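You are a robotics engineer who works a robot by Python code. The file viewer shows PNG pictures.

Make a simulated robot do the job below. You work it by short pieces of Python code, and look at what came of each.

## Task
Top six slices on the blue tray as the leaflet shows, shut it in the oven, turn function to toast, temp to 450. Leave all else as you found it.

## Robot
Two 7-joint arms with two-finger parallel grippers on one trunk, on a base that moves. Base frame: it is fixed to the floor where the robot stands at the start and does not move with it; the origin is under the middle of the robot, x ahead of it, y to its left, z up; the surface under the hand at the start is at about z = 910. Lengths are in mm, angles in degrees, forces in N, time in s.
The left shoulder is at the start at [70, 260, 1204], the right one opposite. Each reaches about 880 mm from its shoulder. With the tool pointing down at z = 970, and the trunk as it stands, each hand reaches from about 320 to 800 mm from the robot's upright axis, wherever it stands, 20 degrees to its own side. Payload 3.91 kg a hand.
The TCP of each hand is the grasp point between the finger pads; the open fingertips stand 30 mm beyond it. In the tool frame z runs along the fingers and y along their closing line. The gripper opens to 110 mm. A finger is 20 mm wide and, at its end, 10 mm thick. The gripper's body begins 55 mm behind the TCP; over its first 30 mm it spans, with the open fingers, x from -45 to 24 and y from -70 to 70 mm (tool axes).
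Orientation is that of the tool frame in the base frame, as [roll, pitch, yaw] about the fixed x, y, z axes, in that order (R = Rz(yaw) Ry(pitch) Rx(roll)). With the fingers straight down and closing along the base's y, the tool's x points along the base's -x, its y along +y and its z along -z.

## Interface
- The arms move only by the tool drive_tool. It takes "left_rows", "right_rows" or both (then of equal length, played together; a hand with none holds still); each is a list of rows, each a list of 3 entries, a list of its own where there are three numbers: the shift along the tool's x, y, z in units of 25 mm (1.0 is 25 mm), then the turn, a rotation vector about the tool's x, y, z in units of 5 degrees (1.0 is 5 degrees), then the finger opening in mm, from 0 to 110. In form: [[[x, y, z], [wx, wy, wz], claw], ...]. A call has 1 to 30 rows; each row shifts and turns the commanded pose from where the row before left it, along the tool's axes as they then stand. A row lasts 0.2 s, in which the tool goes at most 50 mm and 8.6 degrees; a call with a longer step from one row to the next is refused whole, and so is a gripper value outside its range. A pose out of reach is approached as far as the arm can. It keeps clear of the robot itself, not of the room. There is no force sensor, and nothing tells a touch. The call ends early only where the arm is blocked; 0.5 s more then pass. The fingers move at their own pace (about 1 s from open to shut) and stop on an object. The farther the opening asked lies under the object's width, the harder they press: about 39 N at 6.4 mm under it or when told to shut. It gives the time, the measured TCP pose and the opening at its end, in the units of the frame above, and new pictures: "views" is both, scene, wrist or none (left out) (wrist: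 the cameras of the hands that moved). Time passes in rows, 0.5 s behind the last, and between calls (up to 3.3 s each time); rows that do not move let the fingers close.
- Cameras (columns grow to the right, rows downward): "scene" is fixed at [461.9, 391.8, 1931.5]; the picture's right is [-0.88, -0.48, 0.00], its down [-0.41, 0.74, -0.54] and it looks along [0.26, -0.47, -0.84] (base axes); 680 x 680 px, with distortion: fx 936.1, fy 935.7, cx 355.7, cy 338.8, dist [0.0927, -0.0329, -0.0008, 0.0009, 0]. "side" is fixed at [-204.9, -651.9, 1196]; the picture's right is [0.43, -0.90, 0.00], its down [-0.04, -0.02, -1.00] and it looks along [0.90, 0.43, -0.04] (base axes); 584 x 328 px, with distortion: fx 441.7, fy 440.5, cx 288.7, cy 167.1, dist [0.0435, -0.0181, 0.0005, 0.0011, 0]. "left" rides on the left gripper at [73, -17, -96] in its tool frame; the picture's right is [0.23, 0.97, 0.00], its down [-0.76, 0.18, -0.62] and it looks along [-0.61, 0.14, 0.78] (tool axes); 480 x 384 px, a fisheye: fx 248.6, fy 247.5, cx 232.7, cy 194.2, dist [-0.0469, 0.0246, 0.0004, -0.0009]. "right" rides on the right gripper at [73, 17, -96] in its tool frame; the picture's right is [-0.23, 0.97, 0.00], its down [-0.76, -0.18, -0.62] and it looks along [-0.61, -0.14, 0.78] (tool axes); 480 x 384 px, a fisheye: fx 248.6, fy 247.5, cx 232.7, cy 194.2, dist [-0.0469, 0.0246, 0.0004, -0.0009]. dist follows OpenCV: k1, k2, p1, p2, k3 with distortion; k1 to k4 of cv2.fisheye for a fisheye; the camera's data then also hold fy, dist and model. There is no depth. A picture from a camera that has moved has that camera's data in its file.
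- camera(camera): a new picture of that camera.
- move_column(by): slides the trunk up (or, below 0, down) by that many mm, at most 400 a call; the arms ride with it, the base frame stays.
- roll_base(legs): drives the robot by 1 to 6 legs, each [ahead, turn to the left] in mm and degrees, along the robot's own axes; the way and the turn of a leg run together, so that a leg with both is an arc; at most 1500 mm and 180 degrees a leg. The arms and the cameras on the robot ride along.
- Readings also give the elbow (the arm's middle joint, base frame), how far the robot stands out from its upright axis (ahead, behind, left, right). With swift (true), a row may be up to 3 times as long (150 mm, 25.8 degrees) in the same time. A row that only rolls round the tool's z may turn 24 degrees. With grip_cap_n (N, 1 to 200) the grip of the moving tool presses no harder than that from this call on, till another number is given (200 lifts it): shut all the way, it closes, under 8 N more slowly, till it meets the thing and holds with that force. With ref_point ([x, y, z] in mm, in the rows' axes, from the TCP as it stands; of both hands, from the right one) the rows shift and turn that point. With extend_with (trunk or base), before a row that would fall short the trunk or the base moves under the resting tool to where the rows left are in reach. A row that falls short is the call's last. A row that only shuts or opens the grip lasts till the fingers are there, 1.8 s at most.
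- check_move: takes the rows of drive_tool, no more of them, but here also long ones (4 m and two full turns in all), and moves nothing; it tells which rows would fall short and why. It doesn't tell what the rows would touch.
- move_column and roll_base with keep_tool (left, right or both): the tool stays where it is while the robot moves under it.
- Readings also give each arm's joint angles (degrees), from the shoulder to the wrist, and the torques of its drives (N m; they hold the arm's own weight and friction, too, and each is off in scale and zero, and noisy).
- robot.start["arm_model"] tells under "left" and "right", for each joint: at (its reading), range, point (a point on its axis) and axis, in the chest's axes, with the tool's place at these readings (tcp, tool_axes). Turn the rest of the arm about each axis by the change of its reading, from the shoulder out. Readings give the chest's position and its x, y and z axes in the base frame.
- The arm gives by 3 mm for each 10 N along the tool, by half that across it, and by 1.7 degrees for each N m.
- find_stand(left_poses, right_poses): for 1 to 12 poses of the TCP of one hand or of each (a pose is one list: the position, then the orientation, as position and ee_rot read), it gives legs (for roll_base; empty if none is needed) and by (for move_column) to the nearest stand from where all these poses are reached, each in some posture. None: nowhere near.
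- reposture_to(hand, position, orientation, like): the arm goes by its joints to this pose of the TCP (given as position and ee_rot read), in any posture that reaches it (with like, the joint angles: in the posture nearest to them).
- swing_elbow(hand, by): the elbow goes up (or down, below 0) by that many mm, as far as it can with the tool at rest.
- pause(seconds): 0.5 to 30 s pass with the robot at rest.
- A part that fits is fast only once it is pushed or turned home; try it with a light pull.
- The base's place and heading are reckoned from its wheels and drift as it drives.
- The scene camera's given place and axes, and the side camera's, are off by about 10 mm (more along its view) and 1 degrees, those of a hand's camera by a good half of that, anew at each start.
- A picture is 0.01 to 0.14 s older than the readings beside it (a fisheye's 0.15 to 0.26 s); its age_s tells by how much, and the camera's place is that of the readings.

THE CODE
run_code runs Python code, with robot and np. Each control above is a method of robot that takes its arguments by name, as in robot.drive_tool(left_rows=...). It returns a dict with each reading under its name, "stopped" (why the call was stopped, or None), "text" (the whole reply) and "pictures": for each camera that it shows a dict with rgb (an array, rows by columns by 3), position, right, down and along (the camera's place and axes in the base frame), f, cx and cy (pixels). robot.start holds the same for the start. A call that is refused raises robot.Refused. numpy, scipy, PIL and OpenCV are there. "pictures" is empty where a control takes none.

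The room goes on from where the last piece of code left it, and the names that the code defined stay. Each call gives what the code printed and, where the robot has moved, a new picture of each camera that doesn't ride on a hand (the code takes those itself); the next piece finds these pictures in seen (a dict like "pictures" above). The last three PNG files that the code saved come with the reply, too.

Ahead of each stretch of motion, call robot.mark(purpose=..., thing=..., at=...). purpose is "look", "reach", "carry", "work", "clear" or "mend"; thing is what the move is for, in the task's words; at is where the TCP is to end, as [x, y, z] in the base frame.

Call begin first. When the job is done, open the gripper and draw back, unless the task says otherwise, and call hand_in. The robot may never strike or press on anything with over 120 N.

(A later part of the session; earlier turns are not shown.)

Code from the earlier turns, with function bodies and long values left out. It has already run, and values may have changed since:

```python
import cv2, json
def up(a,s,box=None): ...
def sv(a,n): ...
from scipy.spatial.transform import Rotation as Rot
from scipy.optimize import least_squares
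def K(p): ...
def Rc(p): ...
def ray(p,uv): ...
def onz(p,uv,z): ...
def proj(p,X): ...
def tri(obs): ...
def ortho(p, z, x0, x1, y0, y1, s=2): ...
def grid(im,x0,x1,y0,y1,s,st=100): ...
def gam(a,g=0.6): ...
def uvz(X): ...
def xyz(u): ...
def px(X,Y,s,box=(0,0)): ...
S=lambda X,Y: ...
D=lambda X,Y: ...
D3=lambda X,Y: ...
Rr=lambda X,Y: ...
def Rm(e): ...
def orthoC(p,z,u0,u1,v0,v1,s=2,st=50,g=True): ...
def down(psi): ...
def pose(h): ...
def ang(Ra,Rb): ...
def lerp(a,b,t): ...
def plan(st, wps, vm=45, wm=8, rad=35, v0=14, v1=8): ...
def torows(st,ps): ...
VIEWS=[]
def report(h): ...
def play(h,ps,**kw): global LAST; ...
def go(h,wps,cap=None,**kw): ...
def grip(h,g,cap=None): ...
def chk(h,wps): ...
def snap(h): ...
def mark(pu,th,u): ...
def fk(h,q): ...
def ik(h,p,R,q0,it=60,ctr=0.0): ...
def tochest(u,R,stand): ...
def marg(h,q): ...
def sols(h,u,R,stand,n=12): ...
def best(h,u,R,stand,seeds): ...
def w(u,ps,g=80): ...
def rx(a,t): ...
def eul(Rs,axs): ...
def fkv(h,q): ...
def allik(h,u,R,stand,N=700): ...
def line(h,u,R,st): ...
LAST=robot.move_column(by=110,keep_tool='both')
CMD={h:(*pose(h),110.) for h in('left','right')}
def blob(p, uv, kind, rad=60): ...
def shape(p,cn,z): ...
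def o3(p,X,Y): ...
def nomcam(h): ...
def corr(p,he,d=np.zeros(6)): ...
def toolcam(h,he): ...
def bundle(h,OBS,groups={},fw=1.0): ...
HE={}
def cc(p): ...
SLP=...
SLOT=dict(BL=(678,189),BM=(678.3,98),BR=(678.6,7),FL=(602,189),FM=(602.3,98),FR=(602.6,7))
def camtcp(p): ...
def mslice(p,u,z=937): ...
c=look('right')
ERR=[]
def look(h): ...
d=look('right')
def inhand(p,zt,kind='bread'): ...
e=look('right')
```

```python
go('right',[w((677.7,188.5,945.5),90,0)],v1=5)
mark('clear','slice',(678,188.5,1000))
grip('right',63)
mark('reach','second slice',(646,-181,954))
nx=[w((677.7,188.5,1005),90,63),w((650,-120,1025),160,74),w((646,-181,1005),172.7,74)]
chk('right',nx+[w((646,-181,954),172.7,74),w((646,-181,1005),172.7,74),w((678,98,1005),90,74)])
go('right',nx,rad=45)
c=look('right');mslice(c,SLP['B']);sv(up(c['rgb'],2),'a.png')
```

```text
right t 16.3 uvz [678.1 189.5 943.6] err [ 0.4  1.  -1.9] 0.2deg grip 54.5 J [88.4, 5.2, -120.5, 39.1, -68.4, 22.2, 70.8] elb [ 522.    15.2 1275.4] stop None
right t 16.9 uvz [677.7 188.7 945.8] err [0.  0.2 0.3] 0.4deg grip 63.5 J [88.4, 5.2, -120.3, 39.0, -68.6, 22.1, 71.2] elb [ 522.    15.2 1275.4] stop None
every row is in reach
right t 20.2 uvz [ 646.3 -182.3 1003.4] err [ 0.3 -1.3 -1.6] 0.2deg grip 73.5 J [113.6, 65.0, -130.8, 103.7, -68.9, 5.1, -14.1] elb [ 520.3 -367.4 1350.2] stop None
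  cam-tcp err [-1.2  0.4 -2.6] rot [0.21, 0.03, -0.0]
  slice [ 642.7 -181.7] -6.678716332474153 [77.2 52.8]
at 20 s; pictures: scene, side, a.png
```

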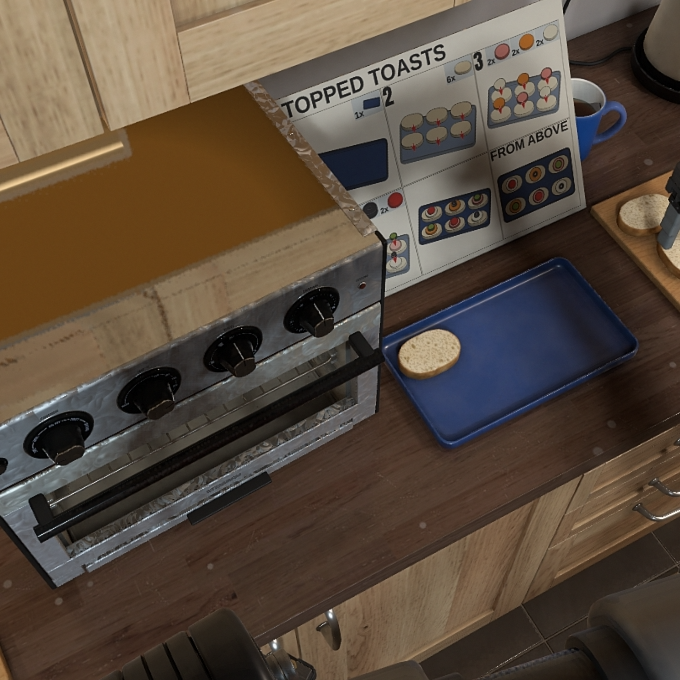

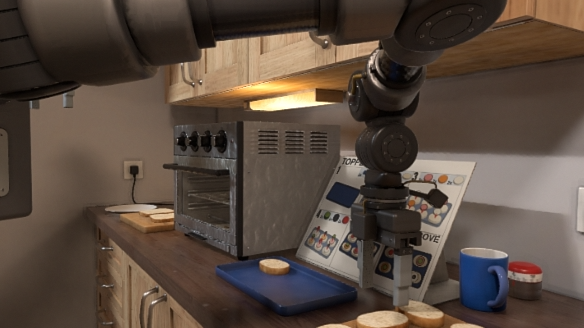

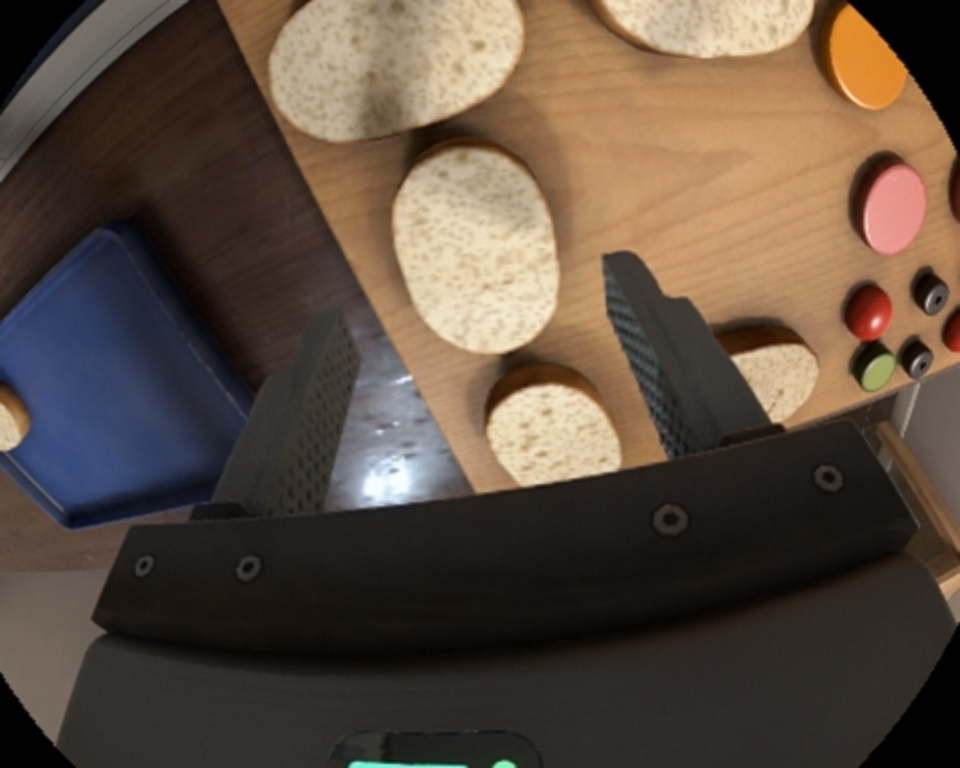

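```python
def cc(p):
    h=p['hand'];q=dict(p)
    if 'cmd' in p:
        t,R=camtcp(p);t=(t+p['tcp']+1.5*p['cmd'][0])/3.5
        R=Rot.from_matrix([R,p['R'],p['cmd'][1]]).mean([1,1,.5]).as_matrix();tn,Rn=nomcam(h)
        q['position']=t+R@tn;q['right'],q['down'],q['along']=(R@Rn).T
    return corr(q,HE[h])
mslice(c,SLP['B'])
def slice_job(u,psi,slot,name):
    mark('reach',name,(*u,954))
    go('right',[w((*u,954),psi,72)]);grip('right',0,cap=10)
    d=look('right');assert 50<LAST['right_grip_width']<60
    o,a_=inhand(d,17);assert np.abs(o).max()<7 and abs(a_)<10
    ps=90+a_*0.8;off=uvz(down(ps)@[o[0],0,0])[:2];t=np.array(SLOT[slot])-off
    mark('carry',name,(*t,945.5))
    go('right',[w((*u,1005),psi,0),w((*t,1005),ps,0),w((*t,945.5),ps,0)],rad=40,v1=5)
    mark('clear',name,(*t,1005))
    grip('right',63);return t,ps
def to_next(t,ps,u,psi,name,zg=954,g=74,zh=1005,z0=1005,g0=63):
    mark('reach',name,(*u,zg))
    nx=[w((*t,z0),ps,g0),w((u[0],u[1]+45,zh+20),psi+(ps-psi)*.1,g),w((*u,zh),psi,g)]
    r=robot.check_move(right_rows=torows(CMD['right'],[(xyz(x[0]),x[1],x[2]) for x in nx+[w((*u,zg),psi,g)]]))
    if 'every row' not in r['text']: print(r['text']);raise RuntimeError('reach')
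    go('right',nx,rad=45);return look('right')
t,ps=slice_job((644.5,-181.3),173,'BM','second slice')
c=to_next(t,ps,SLP['A'][:2],SLP['A'][2],'third slice');mslice(c,SLP['A']);sv(up(c['rgb'],2),'a.png')
```

```text
slice [ 643.2 -182.2] -6.665717421370289 [77.9 53.3]
right t 22.0 uvz [ 645.  -182.7  952.7] err [ 0.5 -1.4 -1.3] 0.3deg grip 73.1 J [101.5, 64.8, -125.0, 100.4, -65.0, 0.5, -16.1] elb [ 529.8 -364.1 1319.7] stop None
right t 23.5 uvz [ 645.3 -182.6  952.9] err [ 0.8 -1.3 -1.1] 0.3deg grip 54.6 J [101.5, 64.8, -124.9, 100.3, -65.0, 0.6, -16.1] elb [ 529.8 -364.1 1319.7] stop None
  cam-tcp err [ 0.8  0.2 -1.1] rot [-0.01, 0.08, -0.25]
  in hand [-3.6  1.3] 9.8 [78.  52.2]
right t 26.8 uvz [679.9  96.  945.6] err [1.1 1.6 0.1] 0.1deg grip 54.7 J [90.4, 24.4, -113.4, 65.9, -68.7, 9.4, 67.9] elb [ 568.2 -100.3 1289. ] stop None
right t 27.6 uvz [678.6  94.9 945.6] err [-0.2  0.5  0.1] 0.1deg grip 63.4 J [90.4, 24.4, -113.3, 66.0, -68.8, 9.4, 67.9] elb [ 568.2  -99.2 1288.8] stop None
right t 30.1 uvz [ 723.5 -181.  1003.9] err [-0.  -0.  -1.1] 0.1deg grip 73.4 J [104.9, 58.7, -122.3, 81.0, -71.7, 10.6, 58.1] elb [ 546.5 -325.9 1334.8] stop None
  cam-tcp err [-0.   1.1 -2. ] rot [0.21, -0.05, -0.06]
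  slice [ 724.1 -183.8] 84.62669658510058 [78.7 53.4]
at 30 s; pictures: scene, side, a.png
```

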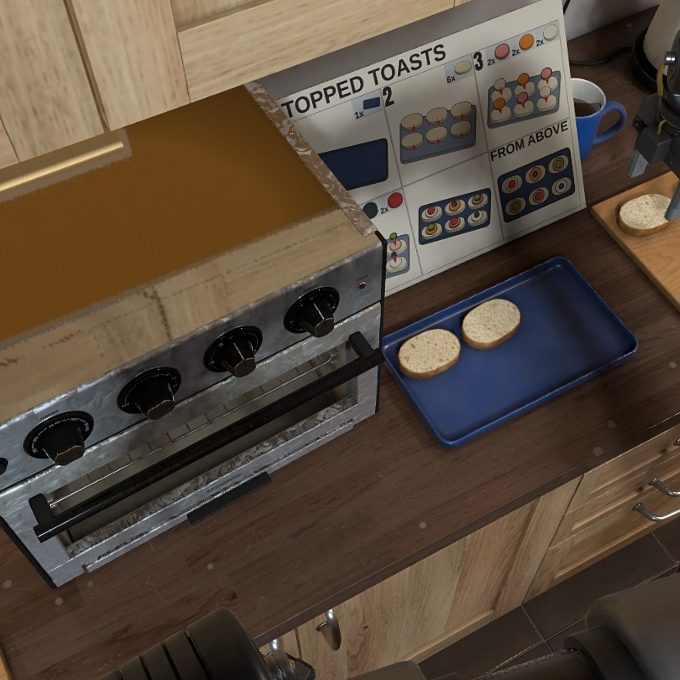

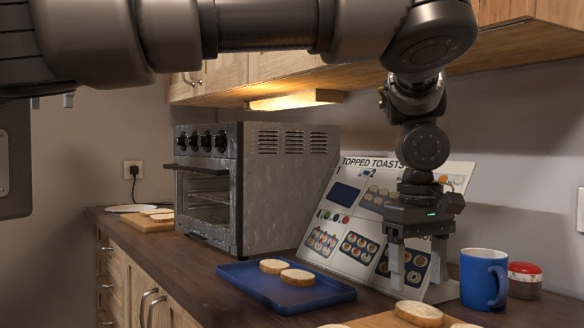

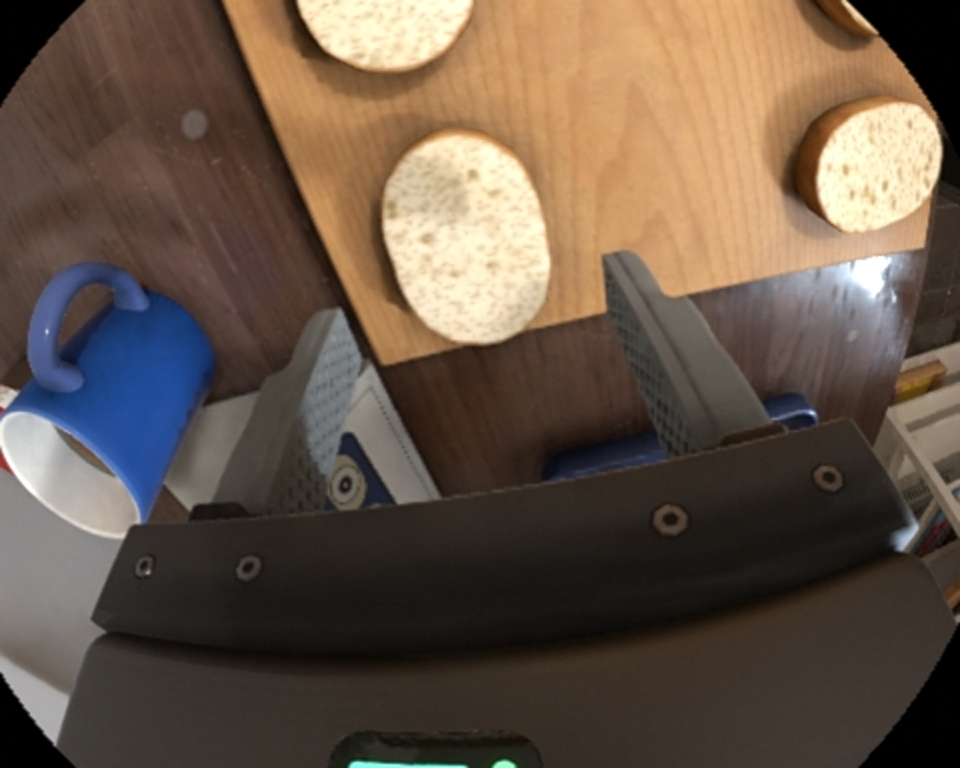

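```python
d=VIEWS[-2];tc=toolcam('right',HE['right']);cn=blob(d,proj(tc,[0,0,17]),'bread');im=up(d['rgb'],3);cv2.polylines(im,[((cn+.5)*3).astype(np.int32)],True,(255,0,0),1);sv(im[100:800,300:1100],'a.png')
sv(gam(orthoC(seen['scene'],928,530,750,-70,260,4,st=20),.8),'b.png')
```

```text
at 30 s; pictures: a.png, b.png
```

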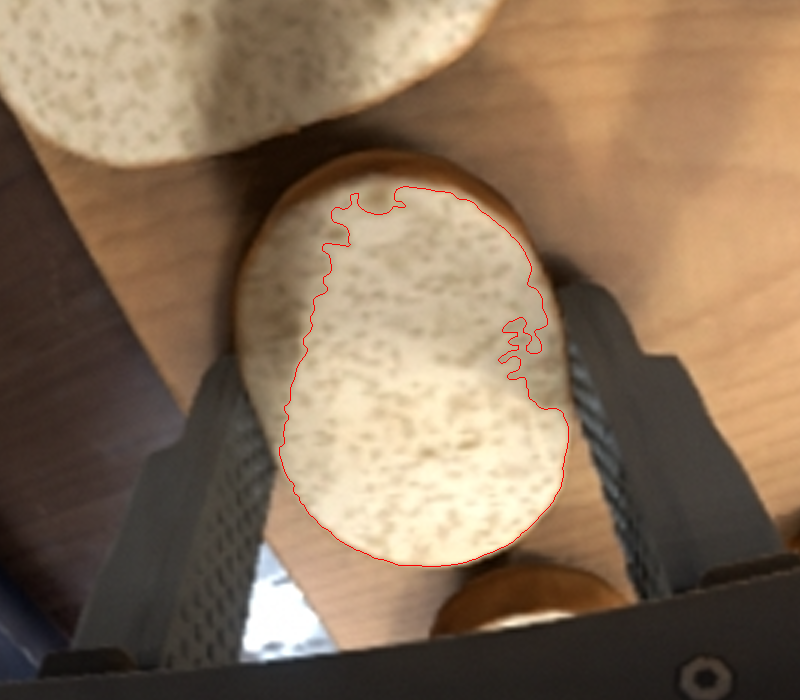

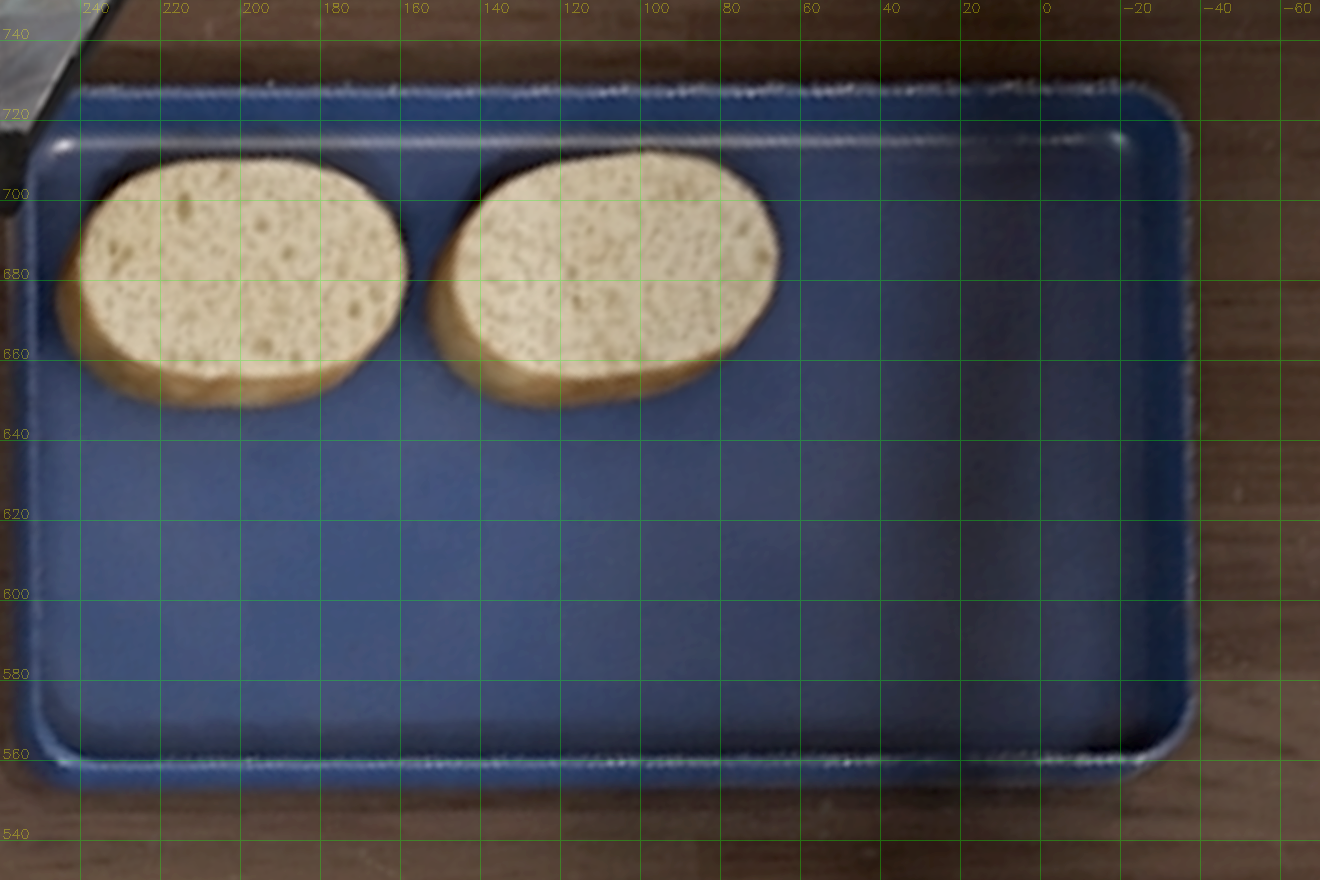

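```python
def slice_job(u,psi,slot,name):
    mark('reach',name,(*u,954))
    go('right',[w((*u,954),psi,72)]);grip('right',0,cap=10)
    assert 50<LAST['right_grip_width']<60
    ps=90.2;t=np.array(SLOT[slot])
    mark('carry',name,(*t,945.5))
    go('right',[w((*u,1005),psi,0),w((*t,1005),ps,0),w((*t,945.5),ps,0)],rad=40,v1=5)
    mark('clear',name,(*t,1005))
    grip('right',63);return t,ps
def outl(p,u,z=937,kind='bread'):
    cn=blob(p,proj(cc(p),xyz((u[0],u[1],z))),kind);im=up(p['rgb'],2);cv2.polylines(im,[((cn+.5)*2).astype(np.int32)],True,(255,0,0),1);return im
t,ps=slice_job((724,-183),85,'BR','third slice')
c=to_next(t,ps,(721,-288),85.3,'fourth slice');mslice(c,SLP['D']);sv(outl(c,SLP['D']),'a.png')
```

```text
right t 31.3 uvz [ 724.9 -182.6  953.9] err [ 0.9  0.4 -0.1] 0.4deg grip 72.2 J [98.5, 57.4, -123.8, 78.2, -64.7, 9.9, 59.4] elb [ 554.4 -316.5 1313.5] stop None
right t 33.0 uvz [ 724.5 -182.4  953.8] err [ 0.5  0.6 -0.2] 0.1deg grip 54.7 J [98.5, 57.5, -123.7, 78.6, -64.8, 9.5, 59.4] elb [ 553.2 -317.8 1315.7] stop None
right t 35.4 uvz [678.3   6.7 944.4] err [-0.3 -0.3 -1.1] 0.2deg grip 54.7 J [93.0, 37.6, -116.7, 80.5, -65.7, 6.4, 75.9] elb [ 575.8 -186.5 1305.9] stop None
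right t 36.0 uvz [676.5   6.1 945.1] err [-2.1 -0.9 -0.4] 0.2deg grip 62.8 J [93.1, 37.6, -116.7, 80.5, -65.7, 6.5, 75.9] elb [ 575.8 -186.5 1305.9] stop None
right t 38.8 uvz [ 720.7 -289.4 1004.9] err [-0.3 -1.4 -0.1] 0.3deg grip 73.7 J [106.4, 69.6, -123.5, 77.0, -73.5, 9.7, 44.2] elb [ 514.  -391.8 1329.9] stop None
  cam-tcp err [ 1.2 -0.5 -1.1] rot [0.23, 0.11, -0.05]
  slice [ 722.1 -287.3] 84.35887838871668 [78.6 54. ]
at 39 s; pictures: scene, side, a.png
```

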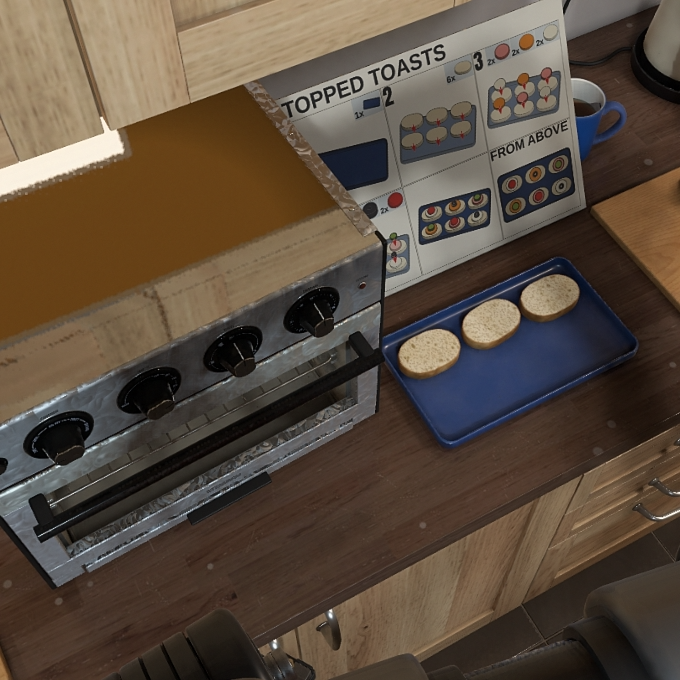

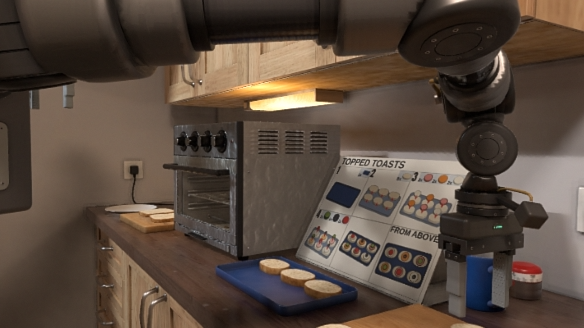

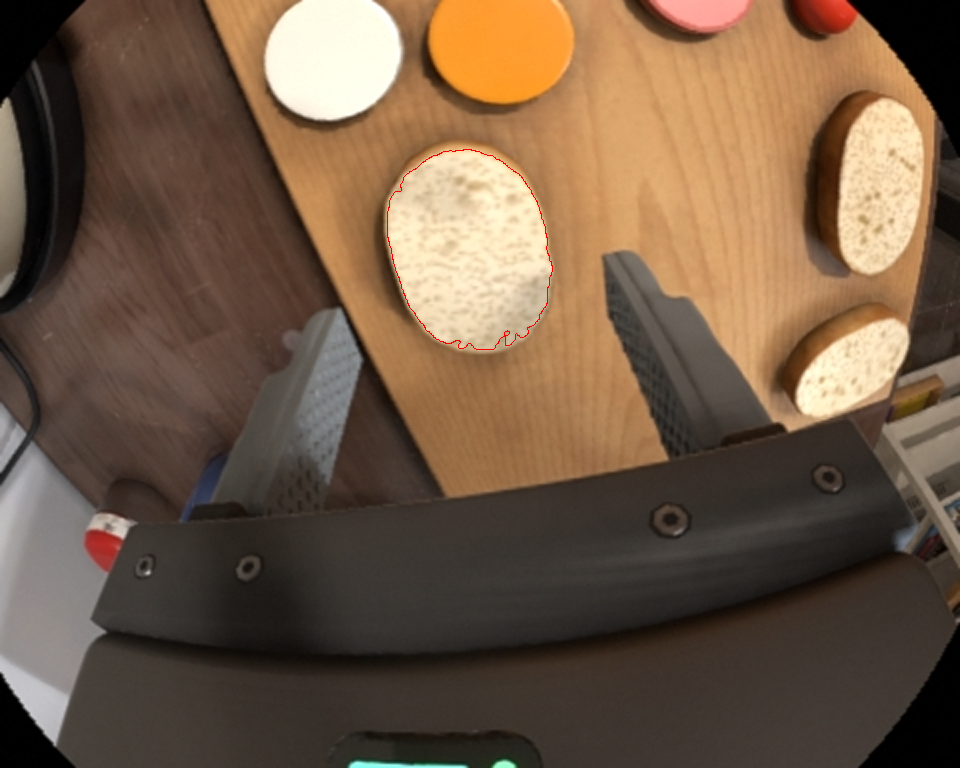

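```python
SLOT.update(FL=(602.5,189),FM=(602.8,97),FR=(603,7))
t,ps=slice_job((721.8,-287.3),84.7,'FL','fourth slice')
c=to_next(t,ps,(545.5,-282),87,'fifth slice');mslice(c,SLP['F']);sv(outl(c,SLP['F']),'a.png')
```

```text
right t 40.2 uvz [ 722.5 -288.7  954.1] err [ 0.7 -1.4  0.1] 0.1deg grip 73.8 J [98.0, 68.1, -123.1, 74.8, -65.8, 9.4, 45.5] elb [ 519.6 -379.1 1309.7] stop None
right t 42.3 uvz [ 722.6 -288.3  954.1] err [ 0.8 -1.   0.1] 0.1deg grip 54.6 J [97.9, 68.1, -123.0, 74.8, -65.8, 9.4, 45.5] elb [ 519.6 -379.1 1309.7] stop None
right t 46.0 uvz [603.7 190.4 944.6] err [ 1.2  1.4 -0.9] 0.3deg grip 54.9 J [90.9, 11.8, -115.8, 67.5, -66.6, 10.3, 90.1] elb [ 543.4  -22.1 1293.9] stop None
right t 46.6 uvz [603.9 190.5 944.4] err [ 1.4  1.5 -1.1] 0.3deg grip 62.6 J [90.9, 11.7, -115.8, 67.4, -66.6, 10.4, 90.1] elb [ 543.4  -22.1 1293.9] stop None
right t 50.1 uvz [ 544.8 -281.5 1003.3] err [-0.7  0.5 -1.7] 0.1deg grip 74.1 J [109.5, 89.6, -117.2, 123.6, -83.6, -4.0, 69.2] elb [ 428.7 -482.9 1304.2] stop None
  cam-tcp err [-1.   2.2 -2.8] rot [0.08, 0.04, 0.08]
  slice [ 544.5 -282.3] 84.37087322654077 [79.8 54. ]
at 50 s; pictures: scene, side, a.png
```

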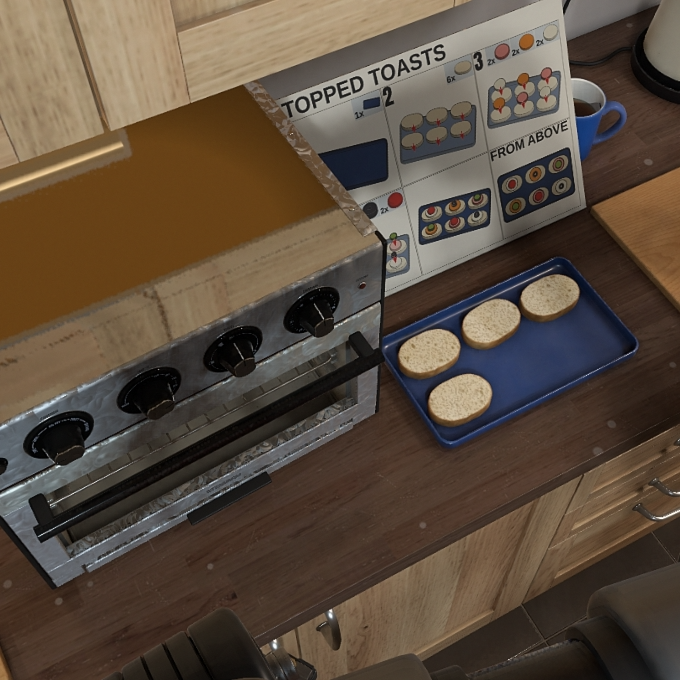

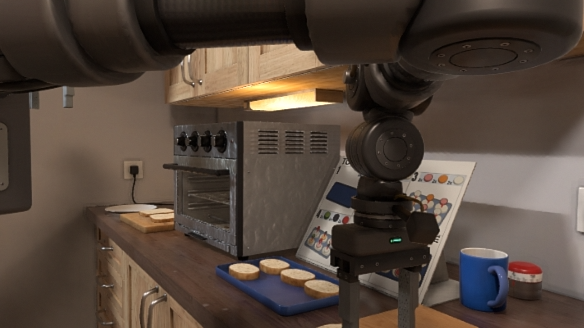

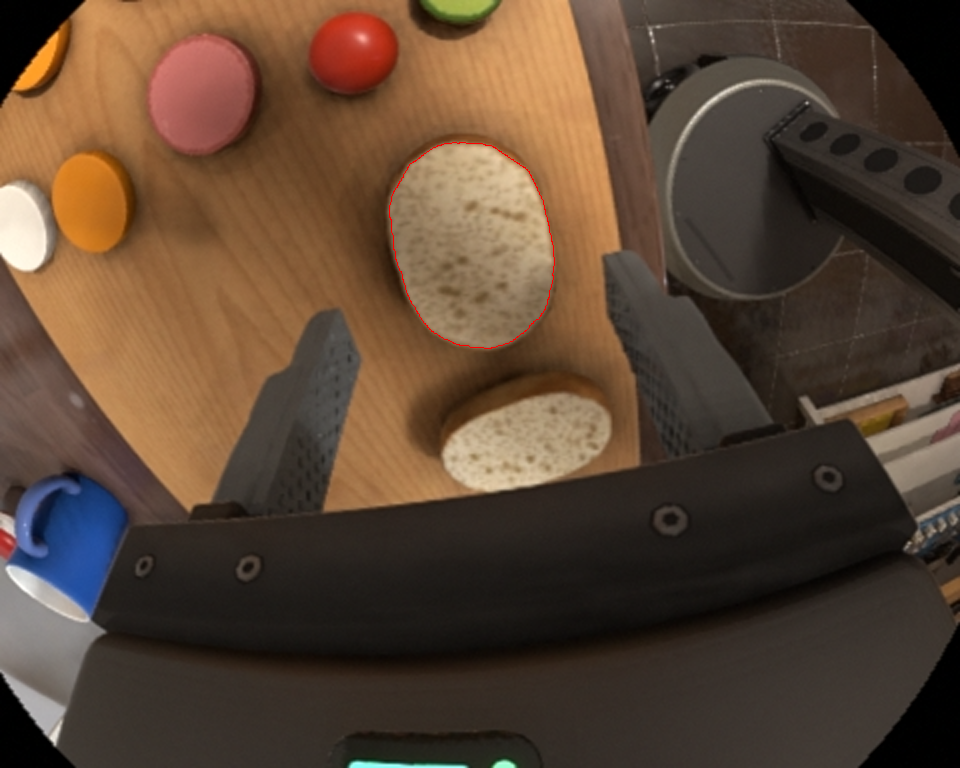

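```python
def go(h,wps,cap=None,check=True,**kw):
    ps=plan(CMD[h],wps,**kw)
    if check:
        k=int(np.ceil(len(ps)/30));sub=ps[::-1][::k][::-1]
        r=robot.check_move(**{h+'_rows':torows(CMD[h],sub)})
        if 'every row' not in r['text']: print(r['text']);raise RuntimeError('reach')
    play(h,ps,**({'grip_cap_n':cap} if cap else {}))
chk('right',[w((544.7,-282,954),86),w((544.7,-282,1005),86),w((602,97,1005),90),w((602,97,945),90),w((602,97,1005),90),w((546,-184,1005),190),w((546,-184,954),190)])
t,ps=slice_job((544.7,-282.2),85.5,'FM','fifth slice')
c=to_next(t,ps,(545,-184.5),190.6,'sixth slice');mslice(c,SLP['C']);sv(outl(c,SLP['C']),'a.png')
```

```text
every row is in reach
right t 51.8 uvz [ 544.6 -281.3  953.6] err [-0.1  0.9 -0.4] 0.1deg grip 76.5 J [101.6, 87.8, -121.6, 119.9, -72.3, -9.4, 67.5] elb [ 440.5 -478.4 1294.1] stop None
right t 53.6 uvz [ 544.2 -281.2  953.6] err [-0.5  1.  -0.4] 0.1deg grip 54.8 J [101.6, 87.9, -121.6, 120.0, -72.3, -9.4, 67.5] elb [ 440.5 -478.4 1294.1] stop None
right t 56.8 uvz [602.6  96.9 945.8] err [-0.2 -0.1  0.3] 0.2deg grip 54.6 J [92.7, 26.9, -114.9, 87.4, -66.5, 3.5, 93.0] elb [ 569.4 -118.4 1303.5] stop None
right t 57.6 uvz [602.8  96.6 945.6] err [-0.  -0.4  0.1] 0.2deg grip 62.6 J [92.6, 26.9, -114.9, 87.3, -66.5, 3.5, 93.0] elb [ 569.4 -118.4 1303.5] stop None
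right t 61.5 uvz [ 545.5 -185.5 1004.9] err [ 0.5 -1.  -0.1] 0.4deg grip 73.5 J [111.6, 72.2, -126.2, 127.1, -73.5, -4.0, -16.1] elb [ 504.7 -407.1 1339.6] stop None
  cam-tcp err [-0.8 -0.2 -1.9] rot [0.15, 0.1, 0.21]
  slice [ 543.8 -186.7] 12.15391027510509 [77.7 53.6]
at 62 s; pictures: scene, side, a.png
```

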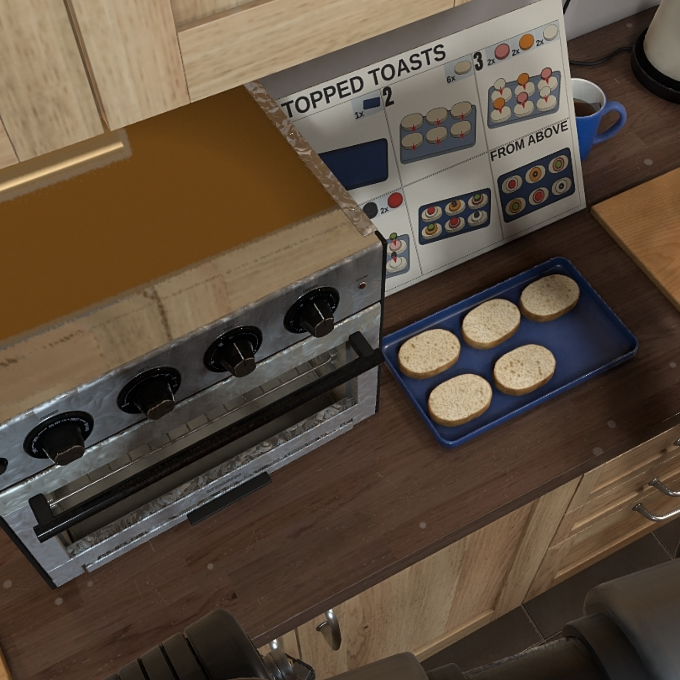

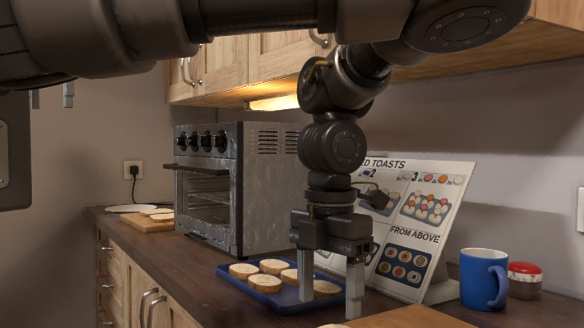

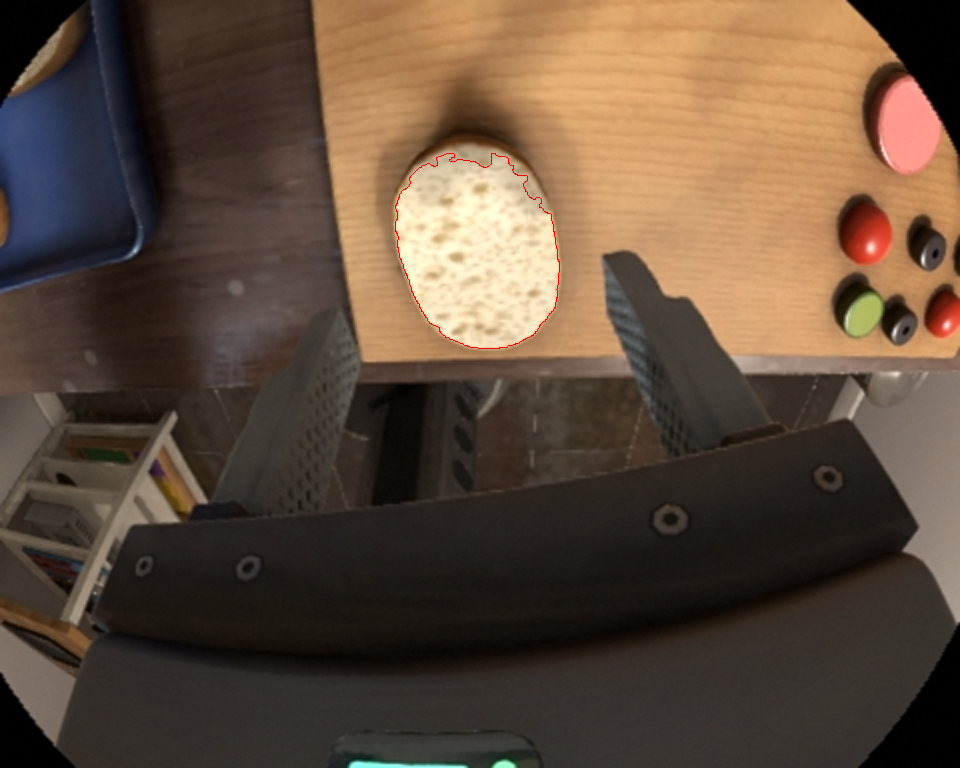

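```python
TOP=dict(w1=(740,-369),w2=(739,-442),o1=(687,-356),o2=(684,-437),p1=(617,-368),p2=(616,-441),t1=(558,-355),k1=(560,-403),g1=(560,-456),g2=(520,-368),k2=(514,-405),t2=(521,-446))
B_=(480,790,-490,-310)
sv(np.hstack([orthoC(cc(p),930,*B_,3,st=20) for p in (VIEWS[0],VIEWS[-2],VIEWS[-1])]),'a.png')
print([ (i,uvz(p['tcp']).round().tolist()) for i,p in enumerate(VIEWS)])
sv(np.hstack([orthoC(cc(p),930,*B_,3,st=20) for p in (VIEWS[6],VIEWS[-3],VIEWS[9])]),'b.png')
```

```text
[(0, [442.0, 119.0, 1348.0]), (1, [275.0, 591.0, 1310.0]), (2, [539.0, -9.0, 1191.0]), (3, [597.0, -201.0, 1110.0]), (4, [597.0, -201.0, 1110.0]), (5, [597.0, -201.0, 1110.0]), (6, [636.0, -281.0, 1017.0]), (7, [634.0, -283.0, 954.0]), (8, [678.0, 188.0, 975.0]), (9, [646.0, -182.0, 1003.0]), (10, [645.0, -183.0, 953.0]), (11, [723.0, -181.0, 1004.0]), (12, [721.0, -289.0, 1005.0]), (13, [545.0, -281.0, 1003.0]), (14, [545.0, -185.0, 1005.0])]
at 62 s; pictures: a.png, b.png
```

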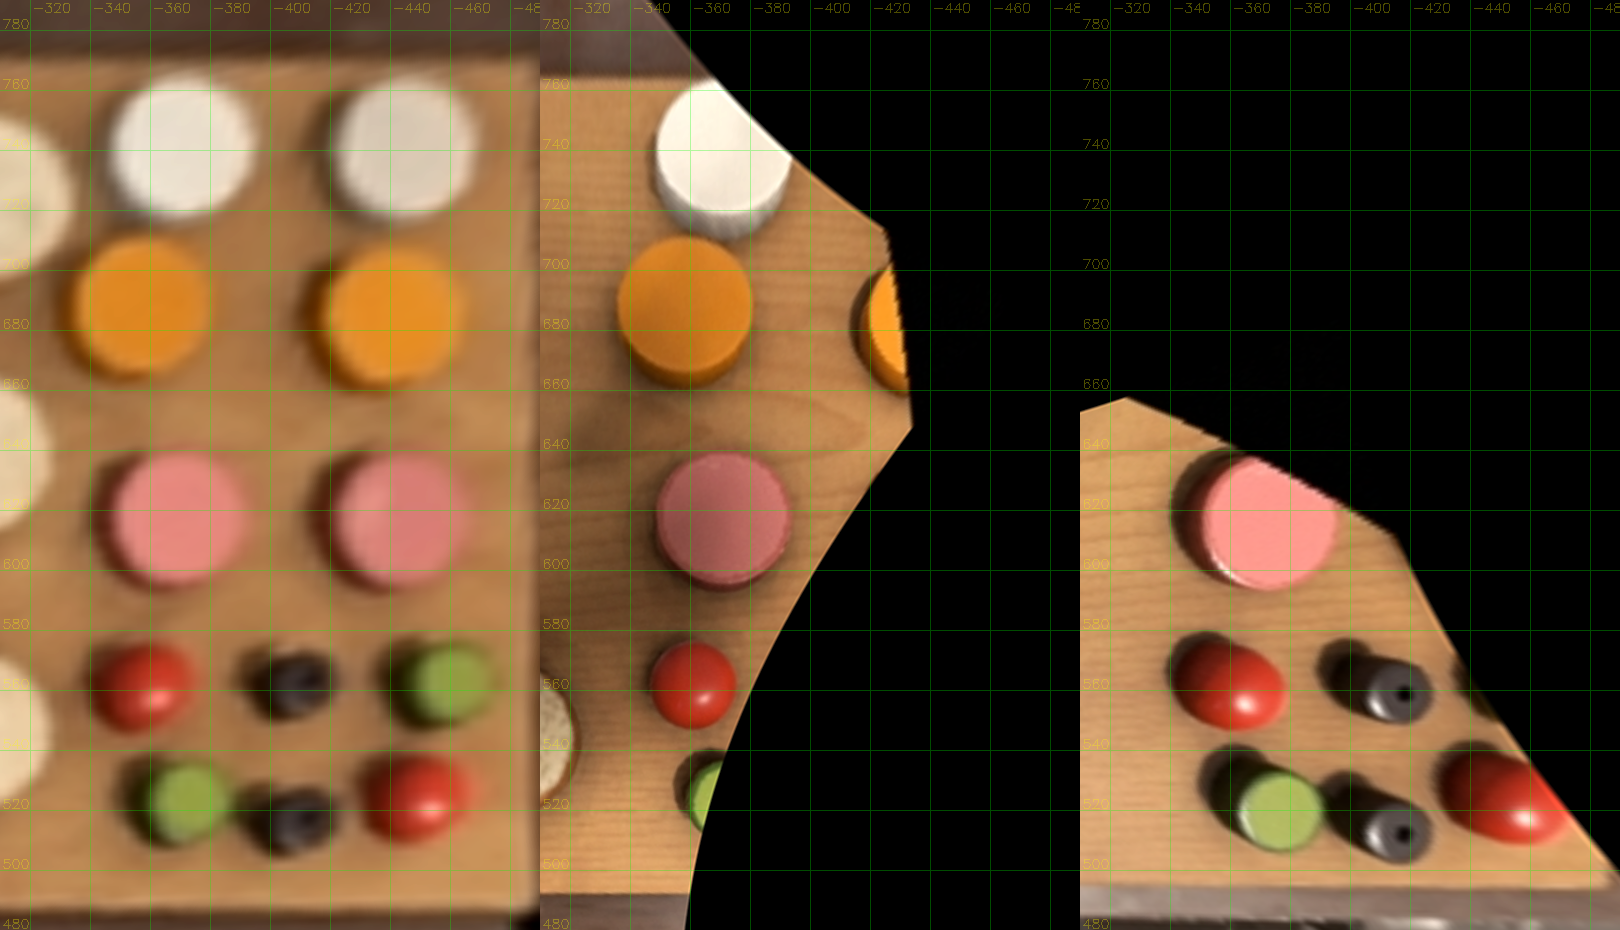

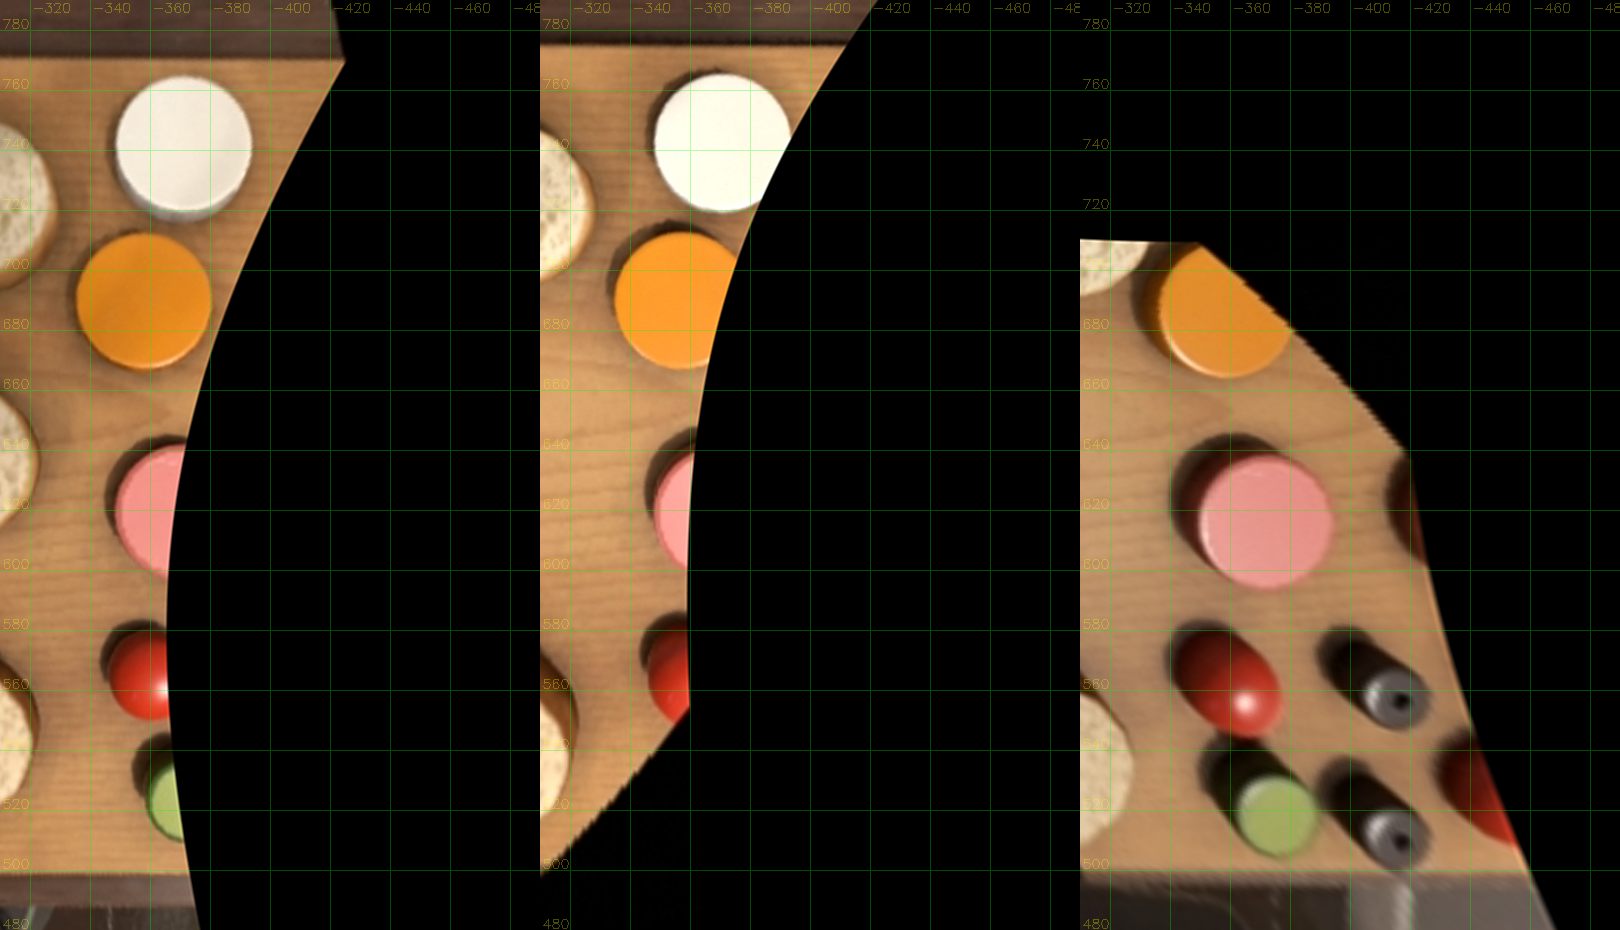

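```python
TOP=dict(w1=(741,-370),w2=(740.5,-444),o1=(689,-358),o2=(684,-441),p1=(617.5,-371),p2=(617,-443),t1=(562,-360),k1=(563,-408),g1=(562,-459),g2=(523,-372),k2=(517,-409),t2=(524,-448))
RAD=dict(w=22.5,o=22.5,p=22.5,t=14.5,k=10.5,g=13.5)
LEFT=set(TOP)
def clear(n,psi,g,left):
    R=down(psi);x=uvz(R[:,0])[:2];y=uvz(R[:,1])[:2];b=99
    for m in left:
        if m==n: continue
        d=np.array(TOP[m])-TOP[n];dx=max(abs(d@x)-10,0);dy=abs(d@y);dy=max(dy-g/2-10,g/2-dy,0)
        b=min(b,np.hypot(dx,dy)-RAD[m[0]])
    return b
left=set(TOP)
for n in['p1','p2','o1','w1','o2','w2','t1','g2','k1','g1','k2','t2']:
    print(n,[(ps,int(clear(n,ps,2*RAD[n[0]]+14,left))) for ps in range(30,151,15)]);left.discard(n)
t,ps=slice_job((545,-186.2),191,'FR','sixth slice')
def mdisc(p,u,z=930,th=14):
    q=cc(p);cn=blob(p,proj(q,xyz((u[0],u[1],z))),th);X=uvz(onz(q,cn,z))[:,:2];X=cv2.convexHull(X.astype(np.float32))[:,0]
    s=least_squares(lambda x:np.linalg.norm(X-x[:2],axis=1)-x[2],[*u,20],loss='soft_l1',f_scale=.4);print('  disc',s.x,'rms %.1f'%np.std(s.fun));return s.x
def lookim(p,u,z,r):
    im=orthoC(cc(p),z,u[0]-60,u[0]+60,u[1]-60,u[1]+60,5,g=False);cv2.circle(im,(300,300),int(r*5),(0,255,255),1);cv2.drawMarker(im,(300,300),(0,255,255));return im
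c=to_next(t,ps,TOP['p1'],100,'first pink round',zg=952,g=62,zh=995);s=mdisc(c,TOP['p1']);sv(up(c['rgb'],2),'a.png');sv(lookim(c,s,930,22.5),'b.png')
```

```text
p1 [(30, 12), (45, 8), (60, 1), (75, 2), (90, 1), (105, 4), (120, 9), (135, 14), (150, 11)]
p2 [(30, 15), (45, 13), (60, 8), (75, 3), (90, 3), (105, 3), (120, 3), (135, 7), (150, 16)]
o1 [(30, 6), (45, -3), (60, -9), (75, -8), (90, -9), (105, -5), (120, 3), (135, 12), (150, 20)]
w1 [(30, 14), (45, 21), (60, 31), (75, 40), (90, 40), (105, 32), (120, 28), (135, 21), (150, 13)]
o2 [(30, 14), (45, 5), (60, -3), (75, -6), (90, -5), (105, -6), (120, 0), (135, 9), (150, 18)]
w2 [(30, 99), (45, 99), (60, 99), (75, 99), (90, 99), (105, 99), (120, 99), (135, 99), (150, 99)]
t1 [(30, 6), (45, 12), (60, 6), (75, -1), (90, -5), (105, -4), (120, -5), (135, -3), (150, 4)]
g2 [(30, 3), (45, 9), (60, 11), (75, 12), (90, 17), (105, 14), (120, 8), (135, 1), (150, -4)]
k1 [(30, 9), (45, 13), (60, 7), (75, 6), (90, 8), (105, 6), (120, 7), (135, 12), (150, 9)]
g1 [(30, 2), (45, -4), (60, -6), (75, -5), (90, -6), (105, -3), (120, 4), (135, 10), (150, 15)]
k2 [(30, -4), (45, 0), (60, 5), (75, 11), (90, 16), (105, 18), (120, 13), (135, 8), (150, 1)]
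t2 [(30, 99), (45, 99), (60, 99), (75, 99), (90, 99), (105, 99), (120, 99), (135, 99), (150, 99)]
right t 62.7 uvz [ 546.  -185.9  955.6] err [1.  0.3 1.6] 0.3deg grip 73.5 J [104.4, 70.6, -128.0, 123.7, -67.0, -9.4, -18.8] elb [ 512.4 -393.5 1318.6] stop None
right t 64.5 uvz [ 545.9 -186.1  955.7] err [0.9 0.1 1.7] 0.2deg grip 54.5 J [104.3, 70.7, -127.9, 123.7, -67.0, -9.4, -18.9] elb [ 513.6 -397.  1318. ] stop None
right t 68.4 uvz [603.1   6.9 945.3] err [ 0.1 -0.1 -0.2] 0.2deg grip 54.5 J [93.3, 40.9, -114.8, 99.7, -67.0, -1.2, 90.2] elb [ 578.2 -209.2 1304.1] stop None
right t 68.9 uvz [603.6   7.6 946.4] err [0.6 0.6 0.9] 0.2deg grip 62.8 J [93.4, 40.9, -114.8, 99.7, -67.1, -1.1, 90.2] elb [ 578.2 -212.6 1301.4] stop None
right hand would fall short: row 3 (row 3: joint 3, 5 at its end (1 is at the shoulder); short by 27.0 mm and 1.0 degrees; another posture of the arm reaches the last pose; with extend_with the robot looks for a place from which the rows are in reach)
Traceback (most recent call last):
  File "code26", line 21, in <module>
    c=to_next(t,ps,TOP['p1'],100,'first pink round',zg=952,g=62,zh=995);s=mdisc(c,TOP['p1']);sv(up(c['rgb'],2),'a.png');sv(lookim(c,s,930,22.5),'b.png')
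  File "code20", line 24, in to_next
    if 'every row' not in r['text']: print(r['text']);raise RuntimeError('reach')
                                                      ^^^^^^^^^^^^^^^^^^^^^^^^^^^
RuntimeError: reach
at 69 s; pictures: scene, side
```

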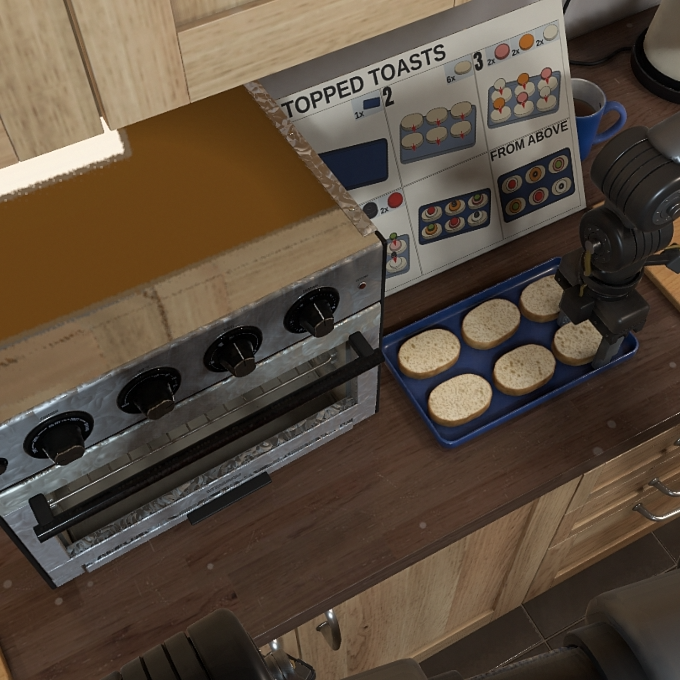

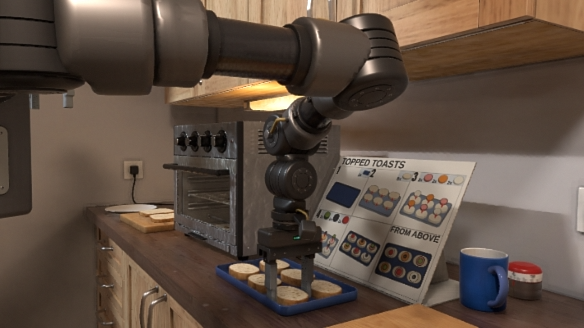

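```python
print(LAST['chest position'])
def cyc(n,psi,slot,dz,zg=952,zp=960):
    u=TOP[n];t=SLOT[slot]
    return [w((u[0],u[1]+45,1005-dz),psi),w((*u,995-dz),psi),w((*u,zg-dz),psi),w((*u,995-dz),psi),w((*t,1000-dz),psi),w((*t,zp-dz),psi),w((*t,1000-dz),psi)]
for dz in(0,40,60,80):
    print(dz)
    s0=[w((603,7,1005-dz),90)]
    chk('right',s0+cyc('p1',135,'FM',dz)+cyc('p2',135,'BR',dz))
    chk('right',s0+cyc('w1',120,'BL',dz)+cyc('w2',120,'FR',dz))
    chk('right',s0+cyc('t2',90,'BL',dz,zp=970)+cyc('g1',135,'FL',dz))
```

```text
[0.6, -0.8, 1298.7]
0
right hand would fall short: row 9, 10 (row 9: joint 5 at its end (1 is at the shoulder); short by 57.0 mm and 0.0 degrees; another posture of the arm reaches the last pose; with extend_with the robot looks for a place from which the rows are in reach)
every row is in reach
right hand would fall short: row 2, 3, 4, 5, 6, 9, 10, 11, 12, 13 (row 2: joint 3, 5 at its end (1 is at the shoulder); short by 125.0 mm and 0.0 degrees; another posture of the arm reaches the last pose; with extend_with the robot looks for a place from which the rows are in reach)
40
every row is in reach
every row is in reach
every row is in reach
60
every row is in reach
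every row is in reach
every row is in reach
80
every row is in reach
every row is in reach
every row is in reach
at 69 s; pictures: scene, side
```

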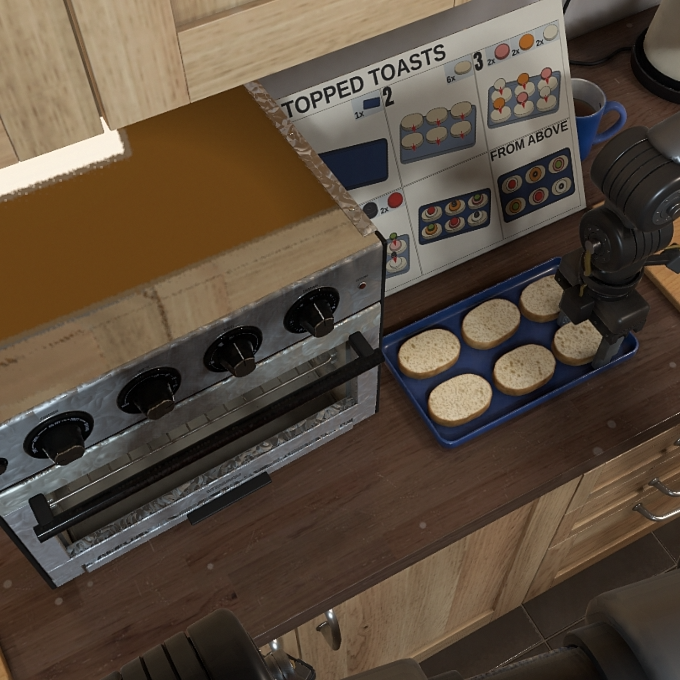

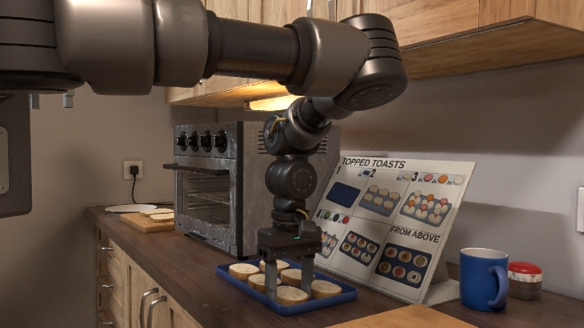

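```python
mark('clear','sixth slice',(603,7,1005))
LAST=robot.move_column(by=60)
for h in CMD: CMD[h]=(CMD[h][0]+[0,0,60],)+CMD[h][1:];report(h)
print(LAST['chest position']);v_tray=look('right')
def mdisc(p,u,z=930,th=14):
    q=cc(p);cn=blob(p,proj(q,xyz((u[0],u[1],z))),th);X=uvz(onz(q,cn,z))[:,:2];X=cv2.convexHull(X.astype(np.float32))[:,0]
    s=least_squares(lambda x:np.linalg.norm(X-x[:2],axis=1)-x[2],[*u,20],loss='soft_l1',f_scale=.4);print('  disc',s.x,'rms %.1f'%np.std(s.fun));return s.x
mark('reach','first pink round',(*TOP['p1'],952))
go('right',[w((615,-320,1005),130,60),w((*TOP['p1'],992),135,60)],rad=45)
c=look('right');s=mdisc(c,TOP['p1']);sv(up(c['rgb'],2),'a.png');sv(lookim(c,TOP['p1'],930,22.5),'b.png')
```

```text
left t 70.3 uvz [ 275.5  592.4 1370.2] err [0.  1.1 0.9] 0.0deg grip 110.0 J [136.6, -11.7, 123.1, 81.1, 78.1, 47.9, -150.7] elb [ 170.4  359.7 1623.4] stop None
right t 70.3 uvz [ 604.     6.7 1004.9] err [ 1.  -0.3 -0.6] 0.2deg grip 62.8 J [94.1, 40.6, -116.3, 99.7, -66.0, -0.8, 90.5] elb [ 578.2 -207.3 1363.2] stop None
[1.0, -0.2, 1358.6]
  cam-tcp err [ 1.1  1.7 -1.7] rot [0.26, 0.02, 0.1]
right t 73.0 uvz [ 617.6 -372.   993.5] err [ 0.1 -1.   1.5] 0.3deg grip 60.4 J [102.3, 89.6, -123.3, 94.9, -69.0, -1.4, -7.3] elb [ 428.5 -484.4 1346.1] stop None
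  cam-tcp err [-1.3  0.5  0.8] rot [0.3, 0.18, -0.21]
  disc [ 619.7 -370.    21.4] rms 0.6
at 73 s; pictures: scene, side, a.png, b.png
```

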